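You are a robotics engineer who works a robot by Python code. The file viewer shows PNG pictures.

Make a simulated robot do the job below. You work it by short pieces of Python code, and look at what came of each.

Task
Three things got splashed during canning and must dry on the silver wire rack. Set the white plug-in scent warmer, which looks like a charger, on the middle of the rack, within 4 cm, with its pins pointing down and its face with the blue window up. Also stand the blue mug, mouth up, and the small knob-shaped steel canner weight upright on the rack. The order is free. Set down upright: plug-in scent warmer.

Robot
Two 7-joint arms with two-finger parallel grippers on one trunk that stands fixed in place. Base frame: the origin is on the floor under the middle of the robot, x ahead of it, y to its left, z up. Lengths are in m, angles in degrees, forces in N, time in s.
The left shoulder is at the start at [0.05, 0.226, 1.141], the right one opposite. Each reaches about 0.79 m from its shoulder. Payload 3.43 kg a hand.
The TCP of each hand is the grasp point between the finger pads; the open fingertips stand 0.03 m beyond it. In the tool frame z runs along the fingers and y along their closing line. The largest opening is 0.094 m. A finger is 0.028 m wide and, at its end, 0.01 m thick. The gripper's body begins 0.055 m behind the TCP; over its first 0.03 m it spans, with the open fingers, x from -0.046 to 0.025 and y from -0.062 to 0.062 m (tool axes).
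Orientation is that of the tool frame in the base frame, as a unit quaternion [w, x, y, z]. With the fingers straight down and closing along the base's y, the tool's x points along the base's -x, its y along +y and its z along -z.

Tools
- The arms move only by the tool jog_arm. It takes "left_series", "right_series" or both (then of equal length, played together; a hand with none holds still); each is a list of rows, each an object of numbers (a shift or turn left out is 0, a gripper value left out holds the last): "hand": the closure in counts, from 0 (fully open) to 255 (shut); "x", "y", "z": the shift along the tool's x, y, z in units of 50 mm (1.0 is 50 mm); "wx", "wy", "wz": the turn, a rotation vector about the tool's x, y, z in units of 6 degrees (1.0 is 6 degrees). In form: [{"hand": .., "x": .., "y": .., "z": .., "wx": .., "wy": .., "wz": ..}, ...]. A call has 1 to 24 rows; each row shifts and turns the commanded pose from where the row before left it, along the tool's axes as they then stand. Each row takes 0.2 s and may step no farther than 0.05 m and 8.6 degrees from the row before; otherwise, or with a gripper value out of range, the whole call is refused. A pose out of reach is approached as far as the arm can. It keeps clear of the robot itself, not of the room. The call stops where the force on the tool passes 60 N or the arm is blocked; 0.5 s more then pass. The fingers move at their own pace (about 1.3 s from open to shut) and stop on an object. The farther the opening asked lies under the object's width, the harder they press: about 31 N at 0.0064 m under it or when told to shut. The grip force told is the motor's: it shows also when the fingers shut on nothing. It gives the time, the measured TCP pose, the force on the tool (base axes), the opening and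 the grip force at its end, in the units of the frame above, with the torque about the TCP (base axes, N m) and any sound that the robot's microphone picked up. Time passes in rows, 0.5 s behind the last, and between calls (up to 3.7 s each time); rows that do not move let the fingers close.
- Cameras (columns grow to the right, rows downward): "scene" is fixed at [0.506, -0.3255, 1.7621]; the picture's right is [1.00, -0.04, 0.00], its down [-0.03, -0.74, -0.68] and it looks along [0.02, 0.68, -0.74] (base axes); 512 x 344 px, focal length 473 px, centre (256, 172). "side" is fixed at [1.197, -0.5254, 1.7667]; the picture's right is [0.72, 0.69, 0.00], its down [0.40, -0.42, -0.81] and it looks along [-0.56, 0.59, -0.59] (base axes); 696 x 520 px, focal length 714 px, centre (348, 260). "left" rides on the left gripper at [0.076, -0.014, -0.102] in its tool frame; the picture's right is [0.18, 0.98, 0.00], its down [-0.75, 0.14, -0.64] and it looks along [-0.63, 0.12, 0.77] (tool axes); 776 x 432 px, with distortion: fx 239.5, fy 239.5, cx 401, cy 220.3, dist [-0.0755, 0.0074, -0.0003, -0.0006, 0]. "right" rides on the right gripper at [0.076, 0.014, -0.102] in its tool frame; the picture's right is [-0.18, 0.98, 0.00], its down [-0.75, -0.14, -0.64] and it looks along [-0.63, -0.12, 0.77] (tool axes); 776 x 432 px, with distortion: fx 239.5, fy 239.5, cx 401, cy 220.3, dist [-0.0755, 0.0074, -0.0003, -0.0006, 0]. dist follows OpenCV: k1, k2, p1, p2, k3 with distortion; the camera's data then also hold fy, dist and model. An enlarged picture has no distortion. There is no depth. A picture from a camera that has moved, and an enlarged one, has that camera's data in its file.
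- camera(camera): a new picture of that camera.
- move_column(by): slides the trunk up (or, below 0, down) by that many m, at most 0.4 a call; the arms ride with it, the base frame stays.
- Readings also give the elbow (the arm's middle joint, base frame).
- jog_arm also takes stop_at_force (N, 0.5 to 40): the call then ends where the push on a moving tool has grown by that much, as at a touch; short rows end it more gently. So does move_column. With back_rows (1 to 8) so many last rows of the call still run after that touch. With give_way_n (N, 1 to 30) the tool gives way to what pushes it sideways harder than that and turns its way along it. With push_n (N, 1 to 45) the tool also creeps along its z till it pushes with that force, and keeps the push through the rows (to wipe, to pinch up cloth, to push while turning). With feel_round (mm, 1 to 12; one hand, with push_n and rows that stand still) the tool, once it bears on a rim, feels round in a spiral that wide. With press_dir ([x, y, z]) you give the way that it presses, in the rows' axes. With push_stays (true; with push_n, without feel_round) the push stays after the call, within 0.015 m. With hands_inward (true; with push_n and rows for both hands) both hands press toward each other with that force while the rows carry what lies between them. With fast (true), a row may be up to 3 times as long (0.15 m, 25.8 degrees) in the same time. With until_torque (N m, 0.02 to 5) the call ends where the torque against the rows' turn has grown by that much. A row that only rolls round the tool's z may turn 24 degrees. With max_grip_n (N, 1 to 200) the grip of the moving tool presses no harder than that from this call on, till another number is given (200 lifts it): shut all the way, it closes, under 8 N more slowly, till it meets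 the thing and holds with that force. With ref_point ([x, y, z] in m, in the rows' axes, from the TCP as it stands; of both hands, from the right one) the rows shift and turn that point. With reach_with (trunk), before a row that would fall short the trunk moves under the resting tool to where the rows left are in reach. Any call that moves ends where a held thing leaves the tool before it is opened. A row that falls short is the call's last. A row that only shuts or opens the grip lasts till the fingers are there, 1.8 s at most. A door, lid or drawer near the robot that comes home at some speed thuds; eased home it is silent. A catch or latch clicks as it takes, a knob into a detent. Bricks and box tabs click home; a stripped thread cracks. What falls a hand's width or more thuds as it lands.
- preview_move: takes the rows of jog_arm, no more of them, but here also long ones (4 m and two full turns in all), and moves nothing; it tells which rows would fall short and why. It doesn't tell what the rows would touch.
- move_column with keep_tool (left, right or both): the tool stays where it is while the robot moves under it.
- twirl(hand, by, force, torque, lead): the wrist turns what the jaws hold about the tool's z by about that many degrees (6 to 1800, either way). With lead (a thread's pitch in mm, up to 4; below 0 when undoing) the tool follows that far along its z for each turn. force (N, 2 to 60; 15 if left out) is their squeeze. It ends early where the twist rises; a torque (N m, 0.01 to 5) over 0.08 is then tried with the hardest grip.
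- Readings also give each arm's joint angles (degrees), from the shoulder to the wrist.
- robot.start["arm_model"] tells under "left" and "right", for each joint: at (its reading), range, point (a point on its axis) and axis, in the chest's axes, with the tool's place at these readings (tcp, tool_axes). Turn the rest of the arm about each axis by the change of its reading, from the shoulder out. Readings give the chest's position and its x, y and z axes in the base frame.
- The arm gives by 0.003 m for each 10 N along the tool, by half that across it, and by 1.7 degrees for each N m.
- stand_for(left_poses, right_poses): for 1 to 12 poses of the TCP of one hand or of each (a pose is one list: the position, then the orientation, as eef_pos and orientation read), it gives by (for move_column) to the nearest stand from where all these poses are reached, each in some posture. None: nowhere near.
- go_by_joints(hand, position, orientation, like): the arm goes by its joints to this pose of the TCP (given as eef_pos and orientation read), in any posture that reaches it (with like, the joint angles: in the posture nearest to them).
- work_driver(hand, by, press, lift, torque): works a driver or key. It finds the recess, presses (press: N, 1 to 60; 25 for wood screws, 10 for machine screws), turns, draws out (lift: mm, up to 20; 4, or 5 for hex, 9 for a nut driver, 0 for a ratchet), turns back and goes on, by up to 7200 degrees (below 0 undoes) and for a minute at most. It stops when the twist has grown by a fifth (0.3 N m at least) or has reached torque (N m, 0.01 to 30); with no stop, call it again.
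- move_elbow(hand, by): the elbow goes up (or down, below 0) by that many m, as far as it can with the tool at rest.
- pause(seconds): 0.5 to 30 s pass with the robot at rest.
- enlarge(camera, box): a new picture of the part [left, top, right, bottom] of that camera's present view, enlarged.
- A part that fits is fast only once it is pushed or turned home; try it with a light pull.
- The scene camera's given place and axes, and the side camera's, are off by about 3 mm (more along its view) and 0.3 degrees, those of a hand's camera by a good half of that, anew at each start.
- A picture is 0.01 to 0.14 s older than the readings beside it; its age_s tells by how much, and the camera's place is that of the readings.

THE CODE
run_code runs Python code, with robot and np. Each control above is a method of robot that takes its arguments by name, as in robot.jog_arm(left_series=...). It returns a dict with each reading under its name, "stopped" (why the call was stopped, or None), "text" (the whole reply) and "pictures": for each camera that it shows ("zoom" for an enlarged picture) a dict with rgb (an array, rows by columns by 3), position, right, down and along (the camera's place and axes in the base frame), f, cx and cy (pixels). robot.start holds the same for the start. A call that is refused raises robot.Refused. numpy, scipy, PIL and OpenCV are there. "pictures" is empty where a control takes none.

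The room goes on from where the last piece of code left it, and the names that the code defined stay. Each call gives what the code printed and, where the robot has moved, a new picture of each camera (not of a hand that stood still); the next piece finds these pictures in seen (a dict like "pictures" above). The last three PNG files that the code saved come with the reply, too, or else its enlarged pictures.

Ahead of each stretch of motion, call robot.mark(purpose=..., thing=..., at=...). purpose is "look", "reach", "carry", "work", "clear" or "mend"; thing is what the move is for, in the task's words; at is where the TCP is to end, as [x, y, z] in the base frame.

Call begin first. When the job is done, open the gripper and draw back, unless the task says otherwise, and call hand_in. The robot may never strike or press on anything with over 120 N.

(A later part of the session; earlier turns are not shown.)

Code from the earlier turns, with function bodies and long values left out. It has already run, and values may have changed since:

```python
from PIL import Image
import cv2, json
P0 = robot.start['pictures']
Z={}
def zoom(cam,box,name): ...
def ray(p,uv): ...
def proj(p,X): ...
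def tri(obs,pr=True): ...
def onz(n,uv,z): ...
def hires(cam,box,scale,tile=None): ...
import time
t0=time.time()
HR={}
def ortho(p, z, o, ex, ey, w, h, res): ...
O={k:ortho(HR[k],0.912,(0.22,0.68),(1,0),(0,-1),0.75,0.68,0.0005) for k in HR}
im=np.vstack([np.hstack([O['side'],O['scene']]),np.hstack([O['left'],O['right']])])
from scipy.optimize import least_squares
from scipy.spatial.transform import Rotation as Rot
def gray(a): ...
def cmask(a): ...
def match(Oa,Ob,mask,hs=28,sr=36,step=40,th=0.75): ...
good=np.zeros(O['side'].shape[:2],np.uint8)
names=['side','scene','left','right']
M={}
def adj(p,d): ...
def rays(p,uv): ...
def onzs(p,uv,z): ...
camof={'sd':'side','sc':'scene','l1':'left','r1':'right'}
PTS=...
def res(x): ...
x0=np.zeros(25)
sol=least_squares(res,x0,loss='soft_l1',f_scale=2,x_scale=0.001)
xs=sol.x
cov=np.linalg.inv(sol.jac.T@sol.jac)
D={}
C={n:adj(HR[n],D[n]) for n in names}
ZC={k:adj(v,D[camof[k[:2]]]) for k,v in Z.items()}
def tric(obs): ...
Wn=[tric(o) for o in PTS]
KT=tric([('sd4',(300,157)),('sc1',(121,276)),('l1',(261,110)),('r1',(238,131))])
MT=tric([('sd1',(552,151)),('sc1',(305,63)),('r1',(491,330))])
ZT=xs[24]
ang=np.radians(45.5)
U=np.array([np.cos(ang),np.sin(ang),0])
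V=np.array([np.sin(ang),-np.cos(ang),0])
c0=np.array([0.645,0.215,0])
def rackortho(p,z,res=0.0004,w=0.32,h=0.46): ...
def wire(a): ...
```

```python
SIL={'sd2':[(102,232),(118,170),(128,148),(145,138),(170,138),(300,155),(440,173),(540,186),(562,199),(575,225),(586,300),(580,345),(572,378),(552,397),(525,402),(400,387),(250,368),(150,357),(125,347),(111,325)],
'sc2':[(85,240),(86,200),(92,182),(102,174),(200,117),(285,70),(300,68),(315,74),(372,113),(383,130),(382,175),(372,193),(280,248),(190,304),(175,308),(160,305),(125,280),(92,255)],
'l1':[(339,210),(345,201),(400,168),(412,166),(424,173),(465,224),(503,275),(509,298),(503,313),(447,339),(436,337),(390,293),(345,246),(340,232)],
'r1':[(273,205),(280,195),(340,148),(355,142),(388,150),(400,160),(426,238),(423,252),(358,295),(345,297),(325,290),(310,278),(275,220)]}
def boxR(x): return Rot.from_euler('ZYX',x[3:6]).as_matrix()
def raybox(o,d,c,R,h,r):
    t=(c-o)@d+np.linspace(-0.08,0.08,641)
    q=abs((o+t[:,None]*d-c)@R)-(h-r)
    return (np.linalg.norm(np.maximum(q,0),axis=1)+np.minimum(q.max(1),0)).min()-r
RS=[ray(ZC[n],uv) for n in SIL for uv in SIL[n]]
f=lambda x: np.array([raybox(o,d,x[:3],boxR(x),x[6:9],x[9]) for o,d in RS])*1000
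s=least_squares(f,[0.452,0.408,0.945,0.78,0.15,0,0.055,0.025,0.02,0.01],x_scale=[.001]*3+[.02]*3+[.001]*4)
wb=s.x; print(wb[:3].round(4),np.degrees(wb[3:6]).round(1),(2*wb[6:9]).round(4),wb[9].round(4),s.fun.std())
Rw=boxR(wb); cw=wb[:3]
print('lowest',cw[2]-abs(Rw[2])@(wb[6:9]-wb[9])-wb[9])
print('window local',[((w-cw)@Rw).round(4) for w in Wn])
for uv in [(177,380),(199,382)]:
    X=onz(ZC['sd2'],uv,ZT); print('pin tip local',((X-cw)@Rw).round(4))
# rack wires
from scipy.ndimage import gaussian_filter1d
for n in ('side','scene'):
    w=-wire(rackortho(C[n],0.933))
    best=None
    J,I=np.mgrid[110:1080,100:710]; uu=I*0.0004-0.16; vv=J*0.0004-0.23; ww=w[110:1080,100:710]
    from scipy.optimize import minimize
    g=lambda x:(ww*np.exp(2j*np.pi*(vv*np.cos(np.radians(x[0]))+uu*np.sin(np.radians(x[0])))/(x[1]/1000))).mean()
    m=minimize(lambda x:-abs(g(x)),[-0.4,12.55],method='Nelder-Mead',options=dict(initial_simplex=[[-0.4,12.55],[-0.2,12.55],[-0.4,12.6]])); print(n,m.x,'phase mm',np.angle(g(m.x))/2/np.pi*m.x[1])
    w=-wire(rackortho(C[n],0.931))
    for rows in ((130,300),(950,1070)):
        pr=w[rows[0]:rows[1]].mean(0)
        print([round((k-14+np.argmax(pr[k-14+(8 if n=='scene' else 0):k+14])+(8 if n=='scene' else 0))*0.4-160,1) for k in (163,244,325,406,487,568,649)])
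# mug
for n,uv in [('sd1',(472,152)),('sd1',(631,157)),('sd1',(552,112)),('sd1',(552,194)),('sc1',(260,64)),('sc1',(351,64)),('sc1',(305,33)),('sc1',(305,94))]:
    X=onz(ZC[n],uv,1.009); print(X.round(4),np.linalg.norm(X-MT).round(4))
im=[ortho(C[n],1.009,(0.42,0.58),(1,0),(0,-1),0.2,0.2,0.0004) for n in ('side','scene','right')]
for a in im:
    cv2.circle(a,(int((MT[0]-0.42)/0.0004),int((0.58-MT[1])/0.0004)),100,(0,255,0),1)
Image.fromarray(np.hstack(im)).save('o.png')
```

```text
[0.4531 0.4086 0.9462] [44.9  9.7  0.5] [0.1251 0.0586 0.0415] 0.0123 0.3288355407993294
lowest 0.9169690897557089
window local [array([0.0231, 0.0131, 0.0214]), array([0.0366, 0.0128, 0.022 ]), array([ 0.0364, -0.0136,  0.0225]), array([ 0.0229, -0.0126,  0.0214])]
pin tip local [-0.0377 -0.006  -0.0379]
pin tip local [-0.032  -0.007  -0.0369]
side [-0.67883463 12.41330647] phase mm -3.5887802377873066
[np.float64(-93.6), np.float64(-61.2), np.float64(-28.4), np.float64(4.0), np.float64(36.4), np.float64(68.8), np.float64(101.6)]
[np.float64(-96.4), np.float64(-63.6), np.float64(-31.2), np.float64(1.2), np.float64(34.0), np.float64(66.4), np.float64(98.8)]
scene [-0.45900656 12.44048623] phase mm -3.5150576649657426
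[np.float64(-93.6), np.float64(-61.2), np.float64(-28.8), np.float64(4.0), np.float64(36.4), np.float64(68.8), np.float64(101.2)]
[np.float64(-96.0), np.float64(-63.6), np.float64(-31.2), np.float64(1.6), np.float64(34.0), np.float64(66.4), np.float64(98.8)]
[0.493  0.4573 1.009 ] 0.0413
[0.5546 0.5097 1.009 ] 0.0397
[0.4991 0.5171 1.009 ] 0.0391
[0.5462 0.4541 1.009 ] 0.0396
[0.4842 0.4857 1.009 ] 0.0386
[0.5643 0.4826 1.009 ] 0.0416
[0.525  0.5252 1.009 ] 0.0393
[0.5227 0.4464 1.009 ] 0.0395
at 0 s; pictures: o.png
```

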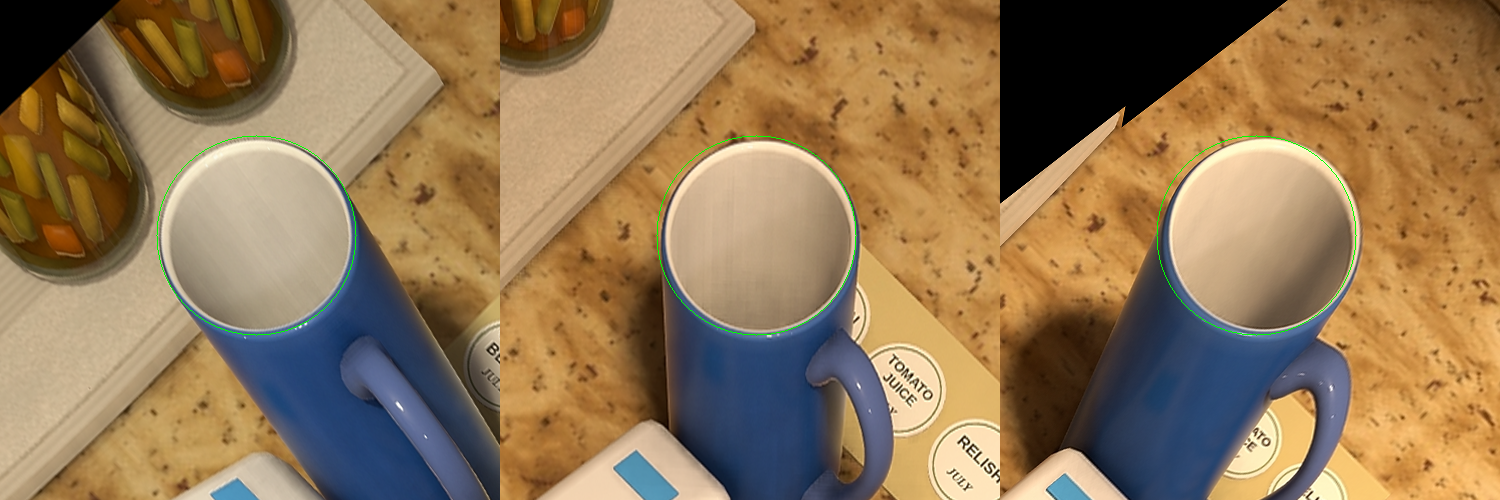

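```python
RC=c0+0.0027*U+0.0089*V
ang=np.radians(45.03); U=np.array([np.cos(ang),np.sin(ang),0]); V=np.array([np.sin(ang),-np.cos(ang),0]); UP=np.array([0,0,1.])
c0=RC.copy(); print(RC)
def rk(u,v,z): return RC+u*U+v*V+z*UP
def q2R(q): return Rot.from_quat([q[1],q[2],q[3],q[0]]).as_matrix()
def R2q(R): q=Rot.from_matrix(R).as_quat(); return [q[3],q[0],q[1],q[2]]
R0=np.diag([-1.,1,-1])
def ori(yaw,lean=0): # lean: fingers point toward the heading
    return Rot.from_euler('ZY',[yaw,-lean],degrees=True).as_matrix()@R0
last=robot.start
def pose(): return np.array(last['left_eef_pos']),q2R(last['left_orientation'])
def cnt(w): return float(np.clip(255*(1-w/0.094),0,255))
from scipy.spatial.transform import Slerp
def curve(pts,rad=0.04):
    pts=[np.array(p,float) for p in pts]; out=[pts[0]]
    for i in range(1,len(pts)-1):
        a,b,c=pts[i-1:i+2]; la,lc=np.linalg.norm(a-b),np.linalg.norm(c-b)
        r=rad[i-1] if hasattr(rad,'__len__') else rad
        ra=min(r,la*(0.9 if i==1 else 0.5)); rc=min(r,lc*(0.9 if i==len(pts)-2 else 0.5))
        A=b+(a-b)/la*ra; Cc=b+(c-b)/lc*rc
        for t in np.linspace(0,1,20): out.append((1-t)**2*A+2*t*(1-t)*b+t*t*Cc)
    out.append(pts[-1]); return np.array(out)
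def plan(wps,R1,hand=None,rad=0.04,step=0.03,turn=(0,1),hand_from=0,start=None,n=None):
    p0,Ra=start if start is not None else pose()
    cv=curve([p0]+list(wps),rad); s=np.r_[0,np.cumsum(np.linalg.norm(np.diff(cv,axis=0),axis=1))]
    a=np.degrees(Rot.from_matrix(Ra.T@R1).magnitude())
    if n is None: n=int(min(24,max(3,np.ceil(1.35*s[-1]/step),np.ceil(1.35*a/(turn[1]-turn[0])/7))))
    t=np.linspace(0,1,401); vel=np.minimum(1,np.minimum(t,1-t)/0.25); F=np.cumsum(vel)/vel.sum()
    fr=np.interp(np.arange(1,n+1)/n,t,F)
    sl=Slerp([0,1],Rot.from_matrix([Ra,R1])); rows=[]; p,R=p0,Ra
    for f_ in fr:
        q=np.array([np.interp(f_*s[-1],s,cv[:,k]) for k in range(3)])
        Rn=sl(np.clip((f_-turn[0])/(turn[1]-turn[0]),0,1)).as_matrix()
        d=R.T@(q-p)/0.05; w=np.degrees(Rot.from_matrix(R.T@Rn).as_rotvec())/6
        row=dict(zip(['x','y','z','wx','wy','wz'],map(float,[*d,*w])))
        if hand is not None and f_>=hand_from: row['hand']=hand
        rows.append(row); p,R=q,Rn
    return rows
def show(r):
    global last
    last=r
    R=q2R(r['left_orientation'])
    print('t',r['time'],'stop',r['stopped'],'pos',r['left_eef_pos'],'ypr',Rot.from_matrix(R@R0).as_euler('ZYX',degrees=True).round(2),'F',r['left_wrist_force'],'T',r['left_torque'],'w',r['left_gripper_width'],'g',r['left_finger_force'],'J',r['left_joint angles'],'elb',r['left_elbow'],{k:v for k,v in r.items() if 'sound' in k or 'heard' in k})
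    return r
def run(rows,**k): return show(robot.jog_arm(left_series=rows,**k))
K=np.array([KT[0],KT[1],0])
cand={'wt':(K+0.969*UP,ori(45)),'wt_put':(rk(-0.065,-0.0995,0.988),ori(45)),
'warm':(cw+0.017*Rw[:,2],ori(45,8)),'warm_put':(rk(-0.012,0,0.972),ori(45,18)),'warm_put10':(rk(-0.012,0,0.972),ori(45,10)),'warm_hi':(rk(-0.012,0,1.03),ori(45,18)),
'mug':(np.array([0.5235,0.486,0.99]),ori(45)),'mug_hi':(np.array([0.5235,0.486,1.06]),ori(45)),'mug_put':(rk(0.05,-0.0995,1.01),ori(45))}
for k,(p,R) in cand.items():
    print(k,p.round(3),'wrist dist',np.linalg.norm(p-0.19*R[:,2]-[0.051,0.225,1.1416]).round(3),robot.stand_for(left_poses=[[*map(float,p),*map(float,R2q(R))]])['text'])
rows=plan([K+1.07*UP,K+1.01*UP],ori(45),cnt(0.055),rad=0.06,turn=(0,0.9))
print(len(rows),robot.preview_move(left_series=rows)['text'])
```

```text
[0.65324038 0.21068768 0.        ]
wt [0.369 0.296 0.969] wrist dist 0.326 by: 0.0
wt_put [0.537 0.235 0.988] wrist dist 0.487 by: 0.0
warm [0.455 0.411 0.963] wrist dist 0.42 by: 0.0
warm_put [0.645 0.202 0.972] wrist dist 0.556 by: 0.0
warm_put10 [0.645 0.202 0.972] wrist dist 0.573 by: None
warm_hi [0.645 0.202 1.03 ] wrist dist 0.56 by: 0.0
mug [0.524 0.486 0.99 ] wrist dist 0.541 by: 0.0
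mug_hi [0.524 0.486 1.06 ] wrist dist 0.551 by: 0.0
mug_put [0.618 0.316 1.01 ] wrist dist 0.577 by: None
10 every row is in reach
at 0 s; pictures: scene, side
```

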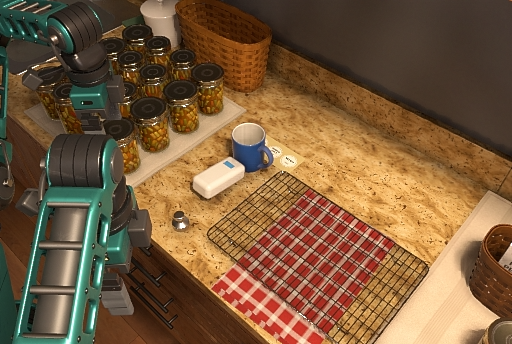

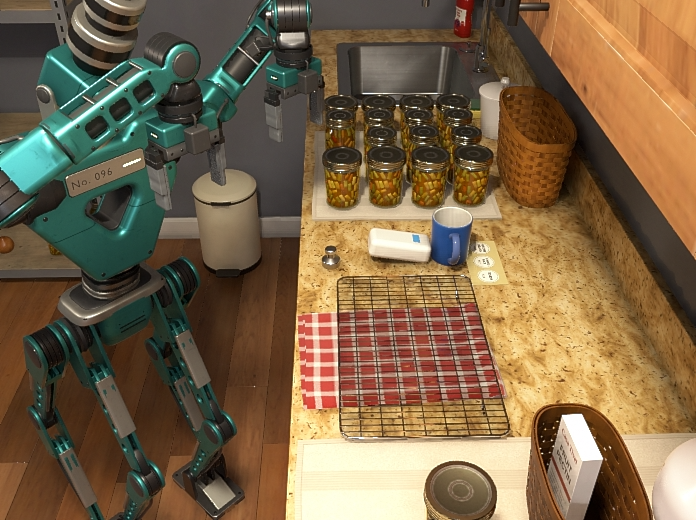

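```python
robot.mark(purpose='reach',thing='steel canner weight',at=[float(K[0]),float(K[1]),0.969])
r=run(rows); print(r['text'])
```

```text
t 2.5 stop None pos [0.3683, 0.2971, 1.0089] ypr [ 4.503e+01  4.000e-02 -1.100e-01] F [0.2, -0.1, 0.3] T [-0.01, -0.01, 0.0] w 0.0552 g 0.1 J [-22.7, 131.9, 17.0, 120.6, -59.9, 62.6, -97.1] elb [0.149, 0.4465, 1.3245] {}
time: 2.5
left_eef_pos: [0.3683, 0.2971, 1.0089]
left_orientation: [0.0, -0.383, 0.924, -0.001]
left_wrist_force: [0.2, -0.1, 0.3]
left_torque: [-0.01, -0.01, 0.0]
left_gripper_width: 0.0552
left_finger_force: 0.1
left_joint angles: [-22.7, 131.9, 17.0, 120.6, -59.9, 62.6, -97.1]
left_elbow: [0.149, 0.4465, 1.3245]
right_eef_pos: [0.3471, 0.0132, 1.221]
right_orientation: [0.0, 0.0, 1.0, 0.0]
right_wrist_force: [-0.4, -0.8, 0.1]
right_torque: [0.01, 0.01, 0.01]
right_gripper_width: 0.0942
right_finger_force: 0.1
right_joint angles: [119.7, 9.5, -73.8, 85.7, -60.4, 110.9, -94.0]
right_elbow: [0.3085, -0.2576, 1.2952]
left joints allow a turn about the tool's z of: [80.0, -280.0]
trunk travel left (down, up): [-0.169, 0.098]
chest position: [0.001, -0.0007, 1.1416]
chest axes: [[1.0, 0.0, 0.0001], [0.0, 1.0, 0.0], [-0.0001, 0.0, 1.0]]
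at 2 s; pictures: scene, left, side
```

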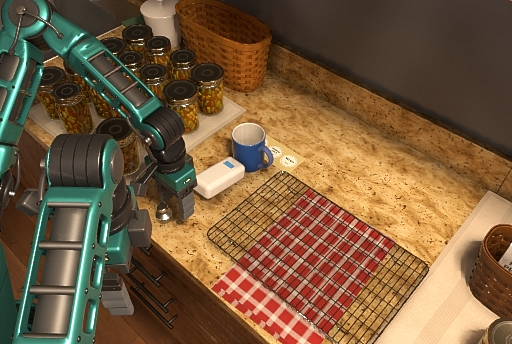

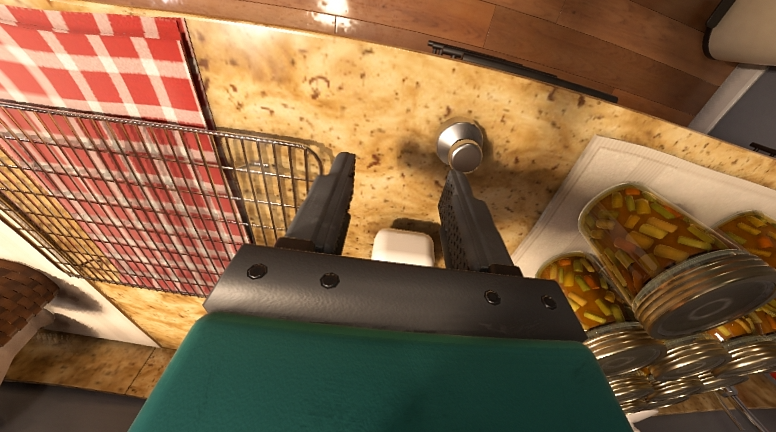

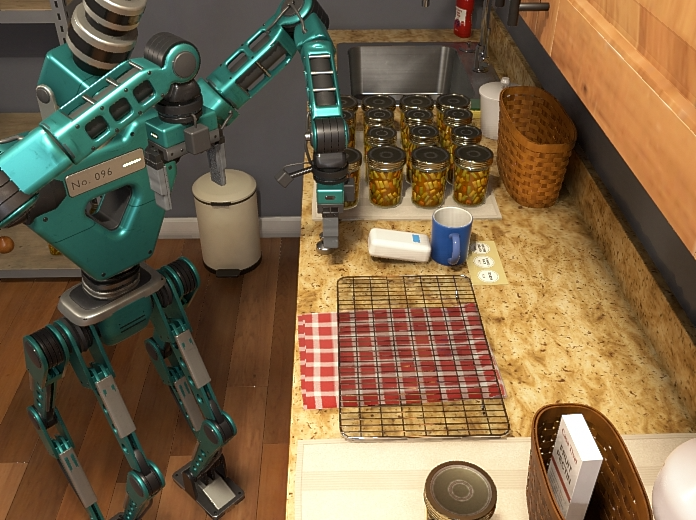

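```python
def zc(cam,box,name):
    p=robot.enlarge(camera=cam,box=box)['pictures']['zoom']; Z[name]=p
    Image.fromarray(p['rgb']).save(name+'.png')
    if cam=='left':
        Rt=pose()[1]@q2R(robot.start['left_orientation']).T
        ZC[name]=adj(p,np.r_[Rt@D['left'][:3],Rt@D['left'][3:]])
    else: ZC[name]=adj(p,D[cam])
    return ZC[name]
a=zc('scene',[130,165,235,240],'a'); b=zc('side',[280,200,400,290],'b'); c=zc('left',[320,100,520,212],'c')
p,R=pose()
for n,q in zip('abc',(a,b,c)):
    print(n,'old top',proj(q,KT).round(),'tips',proj(q,[p+R@[0,s*0.0276,0.03] for s in(-1,1)]).round())
```

```text
a old top [[239. 229.]] tips [[272. 227.]
 [193. 163.]]
b old top [[294. 281.]] tips [[294. 266.]
 [293. 175.]]
c old top [[301. 249.]] tips [[139. 292.]
 [461. 343.]]
at 2 s; pictures: a.png, b.png, c.png
```

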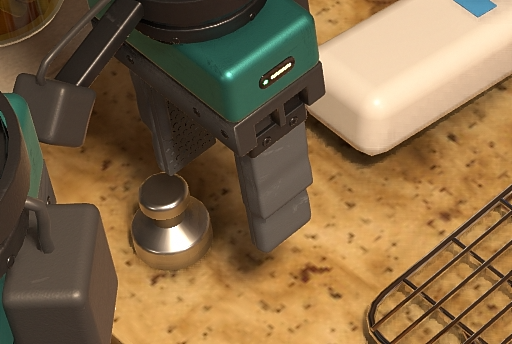

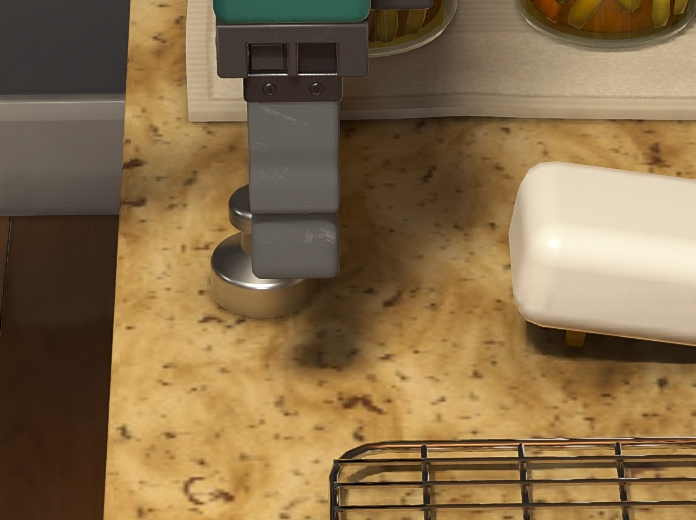

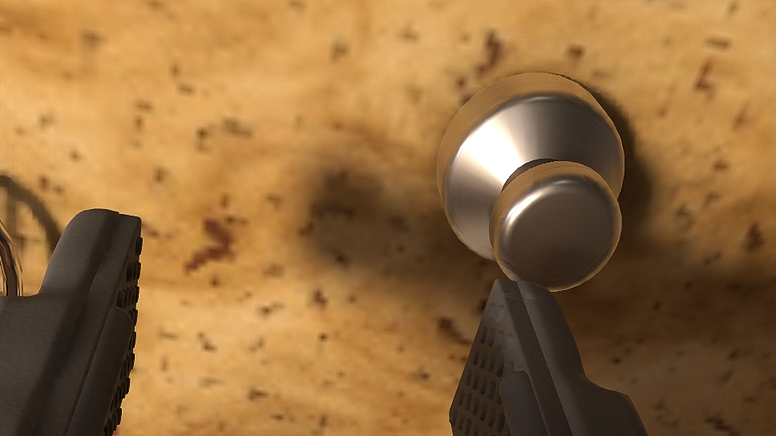

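```python
KT2=tric([('a',(163,190)),('c',(559,234))])
print(onz(ZC['a'],(163,190),0.954),onz(ZC['c'],(559,234),0.954),proj(ZC['b'],KT2),KT2-KT)
def overlay(p,circles=(),lines=(),name='ov.png',s=1):
    im=cv2.resize(p['rgb'],None,fx=s,fy=s,interpolation=cv2.INTER_CUBIC)
    t=np.linspace(0,2*np.pi,60)
    L=[np.array(c_)+r_*np.c_[np.cos(t),np.sin(t),0*t] for c_,r_ in circles]+[np.array(l) for l in lines]
    for l in L: cv2.polylines(im,[np.round((proj(p,l)*s-0.5)*16).astype(np.int32)],False,(0,255,0),1,cv2.LINE_AA,4)
    Image.fromarray(im).save(name)
K=np.array([KT2[0],KT2[1],0])
wc=lambda K,z0:[(K+UP*z0,0.0188),(K+UP*(z0+0.014),0.0188),(K+UP*(z0+0.030),0.0119),(K+UP*(z0+0.039),0.0119)]
overlay(ZC['b'],wc(K,ZT),name='b.png'); overlay(ZC['c'],wc(K,ZT),name='c.png')
d=np.abs(seen['side']['rgb'].astype(int)-P0['side']['rgb']).astype(np.uint8); Image.fromarray(d).save('d.png')
```

```text
[0.3282 0.3281 0.9437] [np.float64(1.2), np.float64(1.2)]
[0.33110381 0.32094581 0.954     ] [0.32711435 0.32130754 0.954     ] [[276.01485229 222.64845342]] [-0.04046562  0.03171606 -0.01043313]
at 2 s; pictures: b.png, c.png, d.png
```

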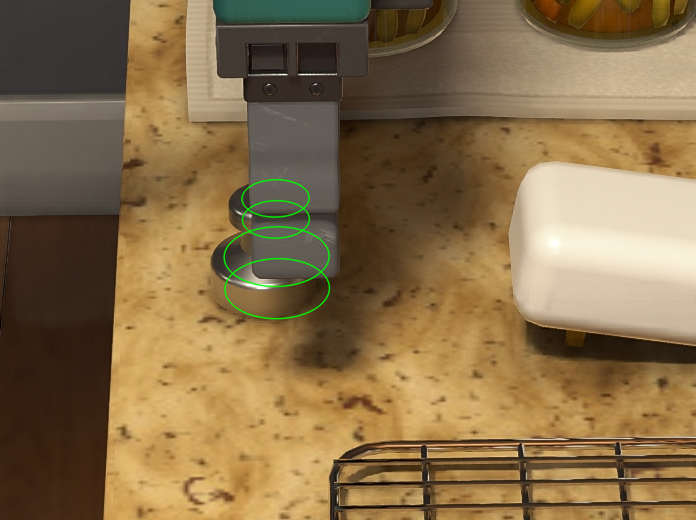

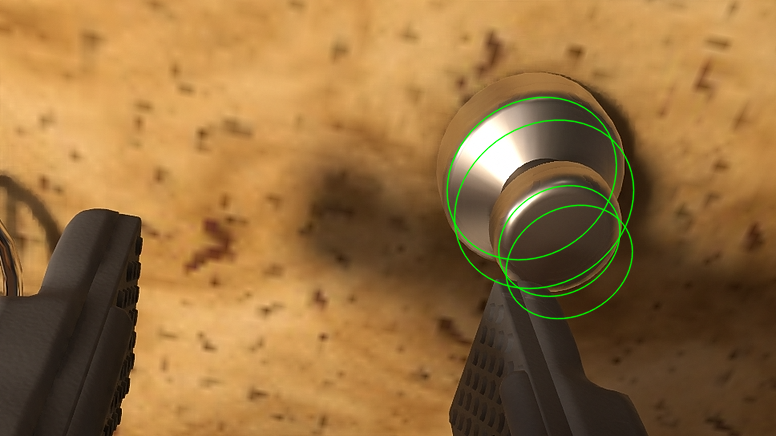

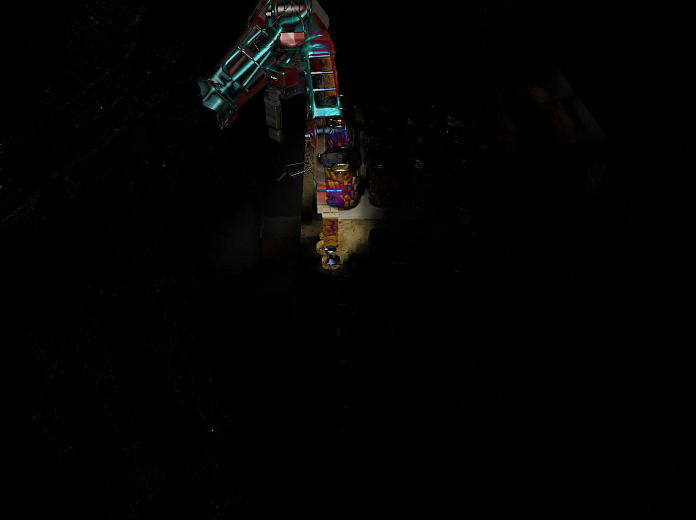

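```python
VIEWS={n:dict(p=HR[n],cam=n,Rt=np.eye(3)) for n in names}
def Rt_now(): return pose()[1]@q2R(robot.start['left_orientation']).T
def cor(p,cam,Rt=np.eye(3),DD=None):
    d=(DD or D)[cam]; return adj(p,np.r_[Rt@d[:3],Rt@d[3:]])
def Rt_of(p):
    A=np.c_[p['right'],p['down'],p['along']]; B=np.c_[HR['left']['right'],HR['left']['down'],HR['left']['along']]
    return A@B.T
def addview(name,p):
    VIEWS[name]=dict(p=p,cam='left',Rt=Rt_of(p))
    pc=cor(p,'left',VIEWS[name]['Rt'])
    Ob=ortho(pc,ZT,(0.22,0.68),(1,0),(0,-1),0.75,0.68,0.0005)
    toX=lambda ij: np.c_[0.22+ij[:,0]*0.0005,0.68-ij[:,1]*0.0005,np.full(len(ij),ZT)]
    for A in names:
        Oa=ortho(C[A],ZT,(0.22,0.68),(1,0),(0,-1),0.75,0.68,0.0005)
        m=match(Oa,Ob,(good>0)&cmask(Oa)&cmask(Ob),hs=20,sr=20,step=24,th=0.7)
        if len(m)==0: continue
        M[A,name]=(proj(C[A],toX(m[:,:2])),proj(pc,toX(m[:,2:])))
        print(A,name,len(m),np.median(m[:,2:]-m[:,:2],0)*0.5,(m[:,2:]-m[:,:2]).std(0)*0.5)
def bundle():
    global D,C,ZT
    def res(x):
        DD={n:x[6*i:6*i+6] for i,n in enumerate(names)}
        CC={k:cor(v['p'],v['cam'],v['Rt'],DD) for k,v in VIEWS.items()}; z=x[24]; r=[]
        for (A,B),(ua,ub) in M.items():
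            r.append(((onzs(CC[A],ua,z)-onzs(CC[B],ub,z))[:,:2]/0.0005).ravel())
        for obs in PTS:
            ob=[(adj(Z[n],DD[camof[n[:2]]]),uv) for n,uv in obs]
            X=tri(ob,False)
            for p,uv in ob:
                o,d=ray(p,uv); r.append(np.cross(X-o,d)/0.0005)
        for i,n in enumerate(names):
            s=1 if i<2 else 0.55
            r.append(x[6*i:6*i+3]/(0.0025*s)); r.append(x[6*i+3:6*i+6]/(np.radians(0.25)*s))
        return np.concatenate(r)
    sol=least_squares(res,np.r_[np.concatenate([D[n] for n in names]),ZT],loss='soft_l1',f_scale=2,x_scale=0.001)
    x=sol.x; ZT=x[24]; D={n:x[6*i:6*i+6] for i,n in enumerate(names)}; C={n:adj(HR[n],D[n]) for n in names}
    print('ZT',ZT,np.sqrt(np.linalg.inv(sol.jac.T@sol.jac)[24,24]),np.sqrt(np.mean(sol.fun**2)))
    for n in names: print(n,(D[n][:3]*1000).round(1),np.degrees(D[n][3:]).round(2))
pL=robot.enlarge(camera='left',box=[180,20,620,265])['pictures']['zoom']
addview('L2',pL); bundle()
print(onz(cor(Z['a'],'scene'),(163,190),ZT+0.039),onz(cor(Z['c'],'left',Rt_of(Z['c'])),(559,234),ZT+0.039))
print(tri([(adj(Z[n],D[camof[n[:2]]]),uv) for n,uv in PTS[0]])-Wn[0])
K=onz(cor(Z['c'],'left',Rt_of(Z['c'])),(559,234),ZT+0.038); K[2]=0
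a2=robot.enlarge(camera='scene',box=[130,185,215,242])['pictures']['zoom']
overlay(cor(a2,'scene'),wc(K,ZT),name='a.png',s=2);overlay(cor(Z['b'],'side'),wc(K,ZT),name='b.png'); overlay(cor(Z['c'],'left',Rt_of(Z['c'])),wc(K,ZT),name='c.png')
print([Z[k]['age_s'] for k in 'abc'])
```

```text
side L2 56 [-1.87848663 -0.64952087] [0.07513279 0.08025854]
scene L2 44 [-1.78911209 -0.59338379] [0.09128036 0.08368633]
left L2 50 [-1.8077774  -0.59635925] [0.08462096 0.09135821]
right L2 39 [-1.80397034 -0.63711548] [0.08812975 0.07386806]
ZT 0.91610309535336 0.0013394775152788198 0.19802179063978192
side [-2.6  2.4  1.6] [ 0.04 -0.06  0.09]
scene [-0.4  0.6 -2. ] [-0.11 -0.12 -0.25]
left [ 0.4 -1.2 -2.3] [ 0.    0.08 -0.03]
right [-2.4 -1.6  2.6] [ 0.04 -0.14  0.21]
[0.32959789 0.31954473 0.9551031 ] [0.32738963 0.31932629 0.9551031 ]
[0.4607 0.4351 0.9644] [np.float64(0.1), np.float64(0.4), np.float64(0.3), np.float64(0.5)]
[-0.001906   -0.00134088  0.00087984]
[0.125, 0.107, 0.12]
at 2 s; pictures: a.png, b.png, c.png
```

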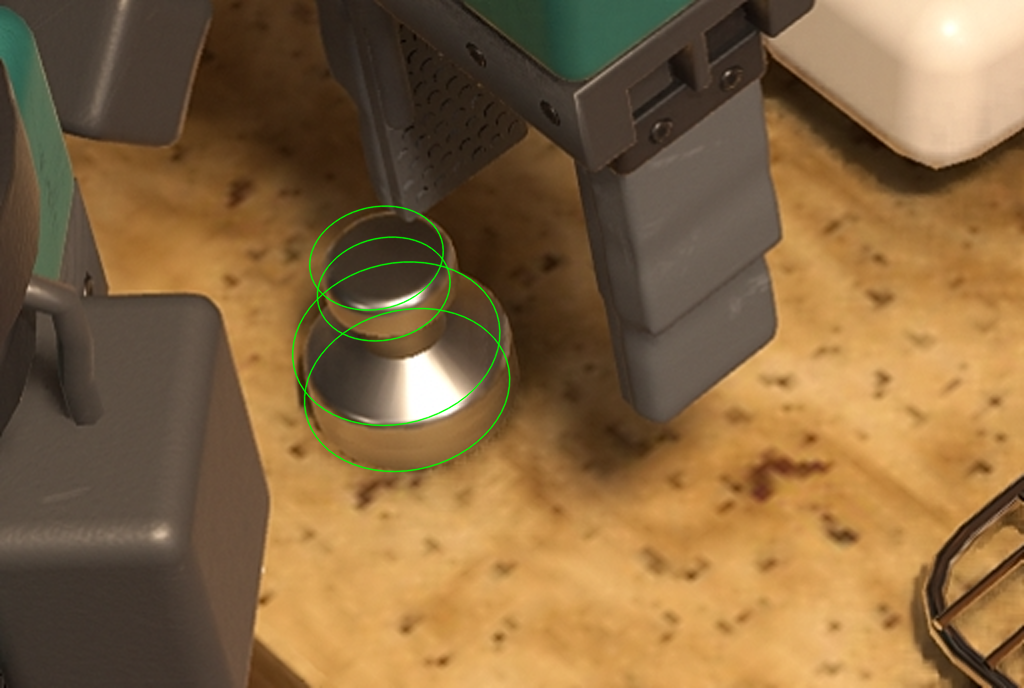

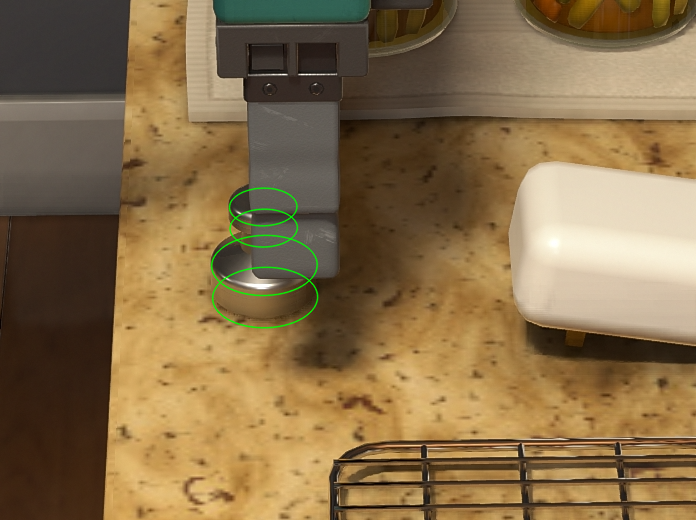

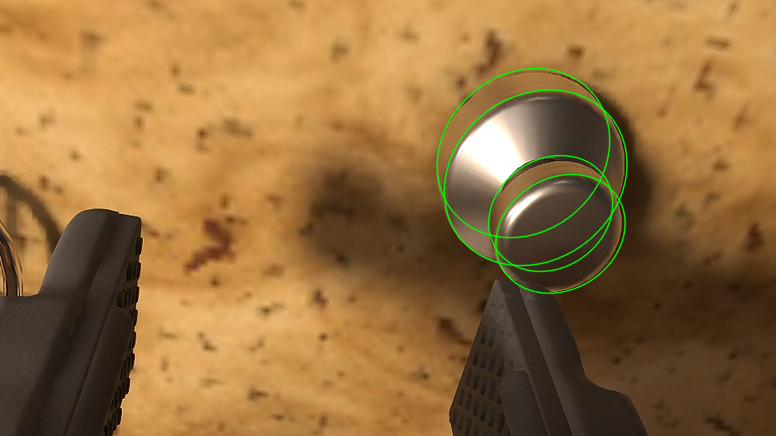

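```python
r=show(robot.pause(seconds=0.5))
def zc(cam,box,name):
    p=robot.enlarge(camera=cam,box=box)['pictures']['zoom']; Z[name]=p
    Image.fromarray(p['rgb']).save(name+'.png')
    ZC[name]=cor(p,cam,Rt_of(p) if cam=='left' else np.eye(3)); return ZC[name]
a=zc('scene',[125,175,210,232],'a'); b=zc('side',[280,200,400,290],'b'); c=zc('left',[360,100,560,212],'c')
for n in 'abc': overlay(ZC[n],wc(K,ZT),name=n+'.png')
```

```text
t 3.0 stop None pos [0.3685, 0.2971, 1.0089] ypr [ 4.492e+01  4.000e-02 -1.100e-01] F [1.3, -0.4, 0.6] T [0.04, -0.01, 0.01] w 0.0552 g 0.2 J [-22.7, 131.9, 17.0, 120.6, -59.9, 62.6, -97.1] elb [0.149, 0.4465, 1.3245] {}
at 3 s; pictures: scene, side, a.png, b.png, c.png
```

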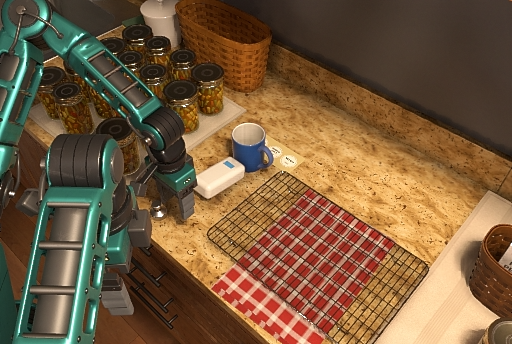

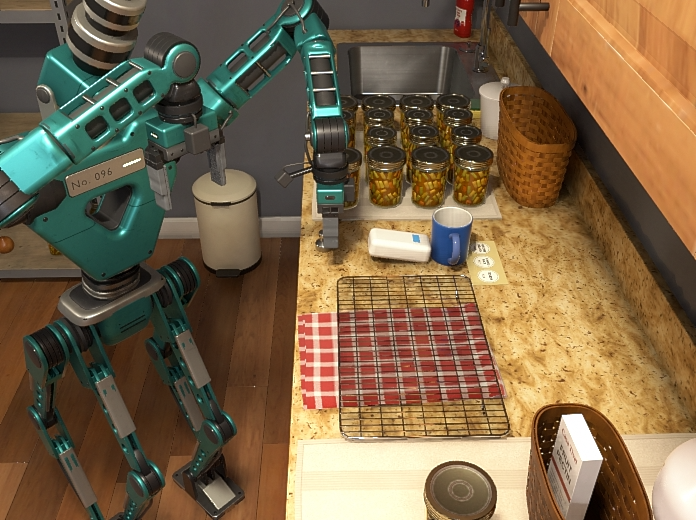

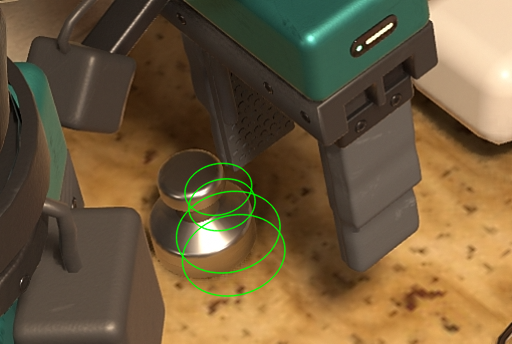

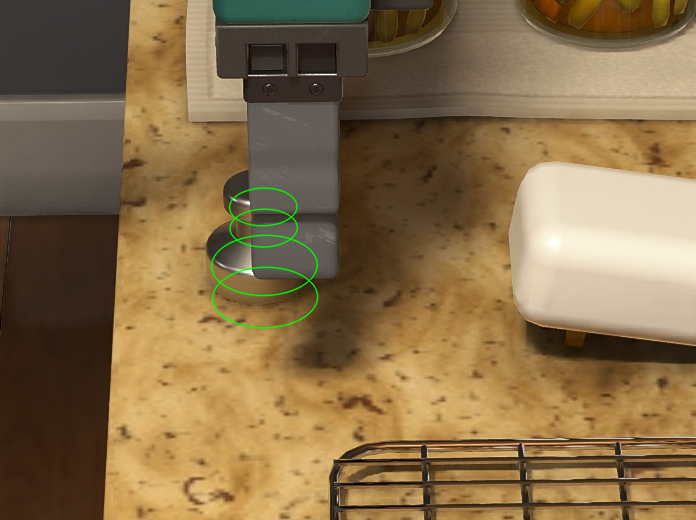

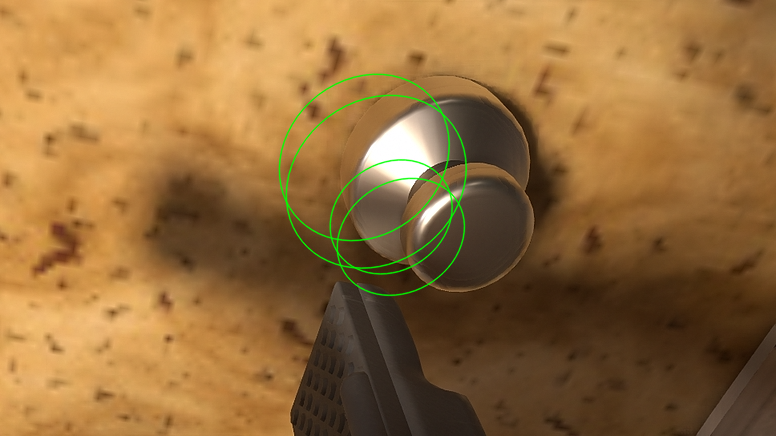

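```python
K=onz(ZC['c'],(470,235),ZT+0.038); print(K,onz(ZC['a'],(190,174),ZT+0.038)); K[2]=0
for n in 'abc': overlay(ZC[n],wc(K,ZT),name=n+'.png')
print([Z[k]['age_s'] for k in 'abc'])
J1=tri([(cor(P0['side'],'side'),(342,156)),(cor(P0['left'],'left'),(564,103))])
J2=tri([(cor(P0['side'],'side'),(386,154)),(cor(P0['left'],'left'),(585,170))])
for J in (J1,J2): print('rel weight u,v',(J-K)@U,(J-K)@V,'rel warmer',(J-cw)@U,(J-cw)@V)
```

```text
[0.31610574 0.32713755 0.9541031 ] [0.31632073 0.3280526  0.9541031 ]
[0.101, 0.115, 0.129]
[0.2169 0.481  1.0345] [np.float64(2.1), np.float64(2.1)]
[0.2822 0.5542 1.0361] [np.float64(0.9), np.float64(0.9)]
rel weight u,v 0.038708050854624504 -0.1789622991008351 rel warmer -0.11575477404588096 -0.21826213639521266
rel weight u,v 0.13664855359000216 -0.18449847987709211 rel warmer -0.017814271310503303 -0.22379831717146964
at 3 s; pictures: a.png, b.png, c.png
```

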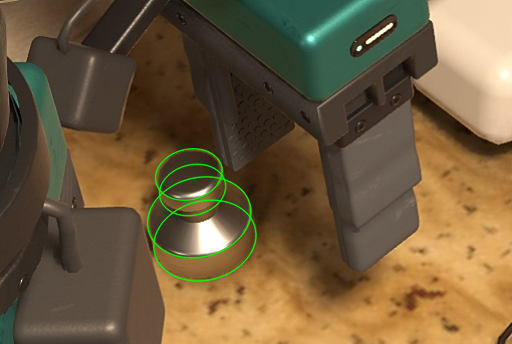

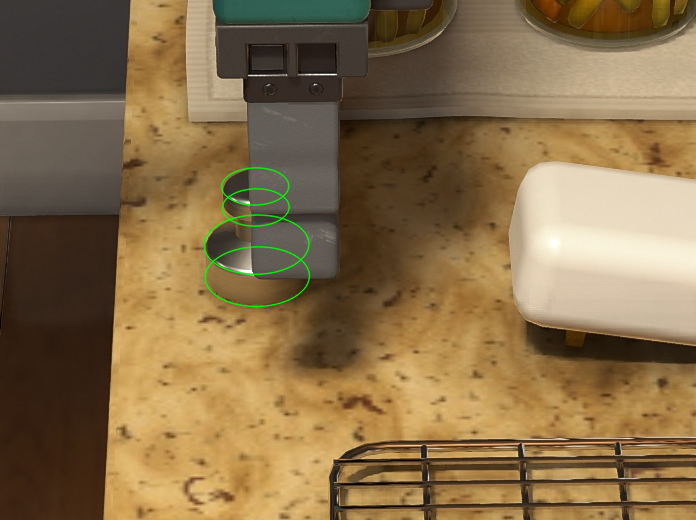

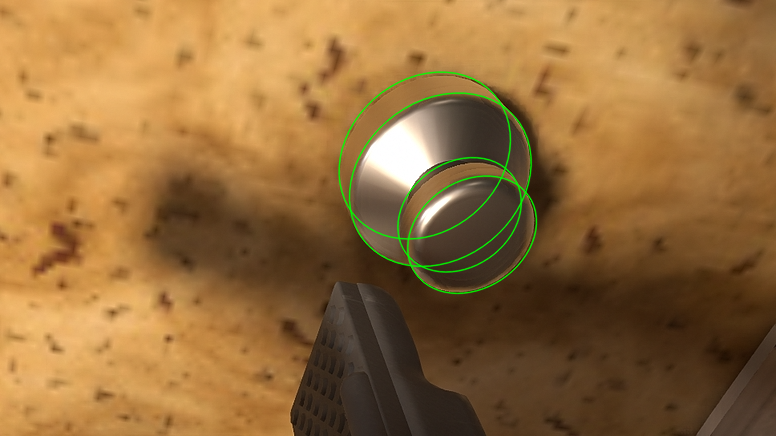

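```python
K=np.array([0.3162,0.3273,0])
robot.mark(purpose='reach',thing='steel canner weight',at=[0.3162,0.3273,0.969])
rows=plan([K+1.005*UP,K+0.969*UP],ori(45),rad=0.028,step=0.018)
pv=robot.preview_move(left_series=rows)['text']; print(len(rows),pv)
if pv.startswith('every row'):
    r=run(rows)
    c=zc('left',[300,100,500,212],'c'); overlay(c,wc(K,ZT),name='c.png')
```

```text
7 every row is in reach
t 4.6 stop None pos [0.3159, 0.3274, 0.9704] ypr [44.92  0.15 -0.06] F [0.1, 0.6, -0.5] T [-0.02, -0.02, 0.02] w 0.0552 g 0.1 J [-12.5, 123.7, 1.6, 130.9, -70.8, 59.8, -95.1] elb [0.1047, 0.4796, 1.3025] {}
at 5 s; pictures: scene, left, side, c.png
```

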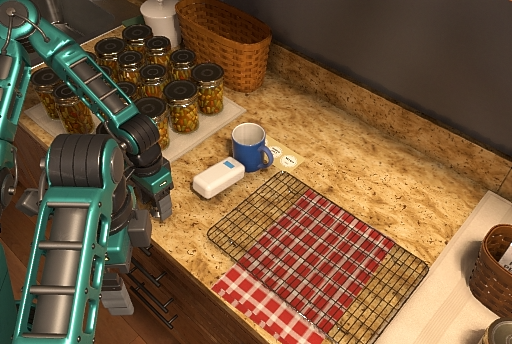

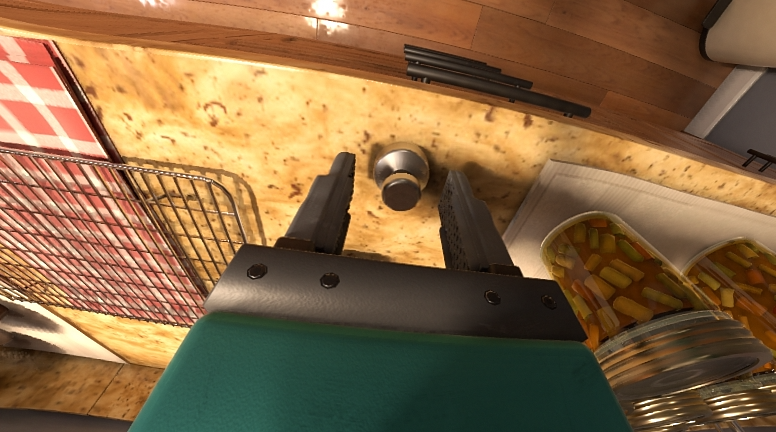

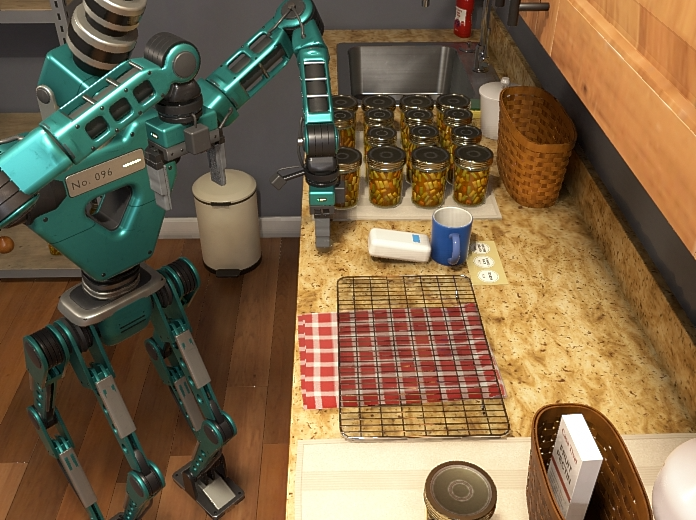

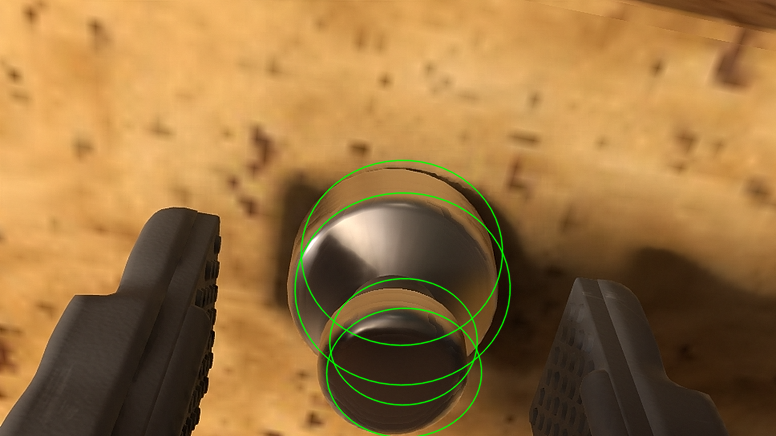

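```python
r=run([{'hand':255}],max_grip_n=22)
pg_w=pose()[0]
c=zc('left',[300,110,500,222],'c'); overlay(c,wc(K,ZT),name='c.png')
def gridfit(p,z,vr=(-0.17,0.17),ur=(-0.11,0.11)):
    w=-wire(rackortho(p,z)); j0,j1=[int((x+0.23)/0.0004) for x in vr]; i0,i1=[int((x+0.16)/0.0004) for x in ur]
    J,I=np.mgrid[j0:j1,i0:i1]; uu=I*0.0004-0.16; vv=J*0.0004-0.23
    g=(w[j0:j1,i0:i1]*np.exp(2j*np.pi*vv/0.0125)).mean()
    w=-wire(rackortho(p,z-0.002)); pr=w[130:300].mean(0)
    offs=np.arange(-0.004,0.0081,0.0002); sc=[np.interp((o+0.0325*np.arange(-3,4)+0.16)/0.0004,np.arange(len(pr)),pr).sum() for o in offs]
    return round(np.angle(g)/2/np.pi*12.5,2),round(abs(g),1),round(offs[np.argmax(sc)]*1000,1)
for n in ('side','scene'):
    for vr in ((-0.18,-0.115),(0.135,0.185)): print(n,vr,gridfit(C[n],ZT+0.0178,vr))
im=np.hstack([rackortho(C[n],ZT+0.0178) for n in ('side','scene')])
for k in range(-15,16):
    for x in (40,400,760,840,1200,1560): cv2.line(im,(x-8,int(round(575+k*12.55/0.4))),(x+8,int(round(575+k*12.55/0.4))),(0,255,0),1)
Image.fromarray(im).save('o.png')
```

```text
t 6.2 stop None pos [0.316, 0.3273, 0.9706] ypr [44.92  0.    0.  ] F [0.2, -0.3, -0.6] T [-0.01, 0.02, 0.04] w 0.0214 g 20.2 J [-12.6, 123.8, 1.7, 130.9, -70.9, 59.8, -95.0] elb [0.1083, 0.4781, 1.3027] {}
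side (-0.18, -0.115) (np.float64(0.63), np.float64(6.8), np.float64(-2.2))
side (0.135, 0.185) (np.float64(-1.6), np.float64(8.3), np.float64(-2.2))
scene (-0.18, -0.115) (np.float64(0.18), np.float64(6.3), np.float64(-2.2))
scene (0.135, 0.185) (np.float64(-1.96), np.float64(9.6), np.float64(-2.2))
at 6 s; pictures: scene, left, side, c.png, o.png
```

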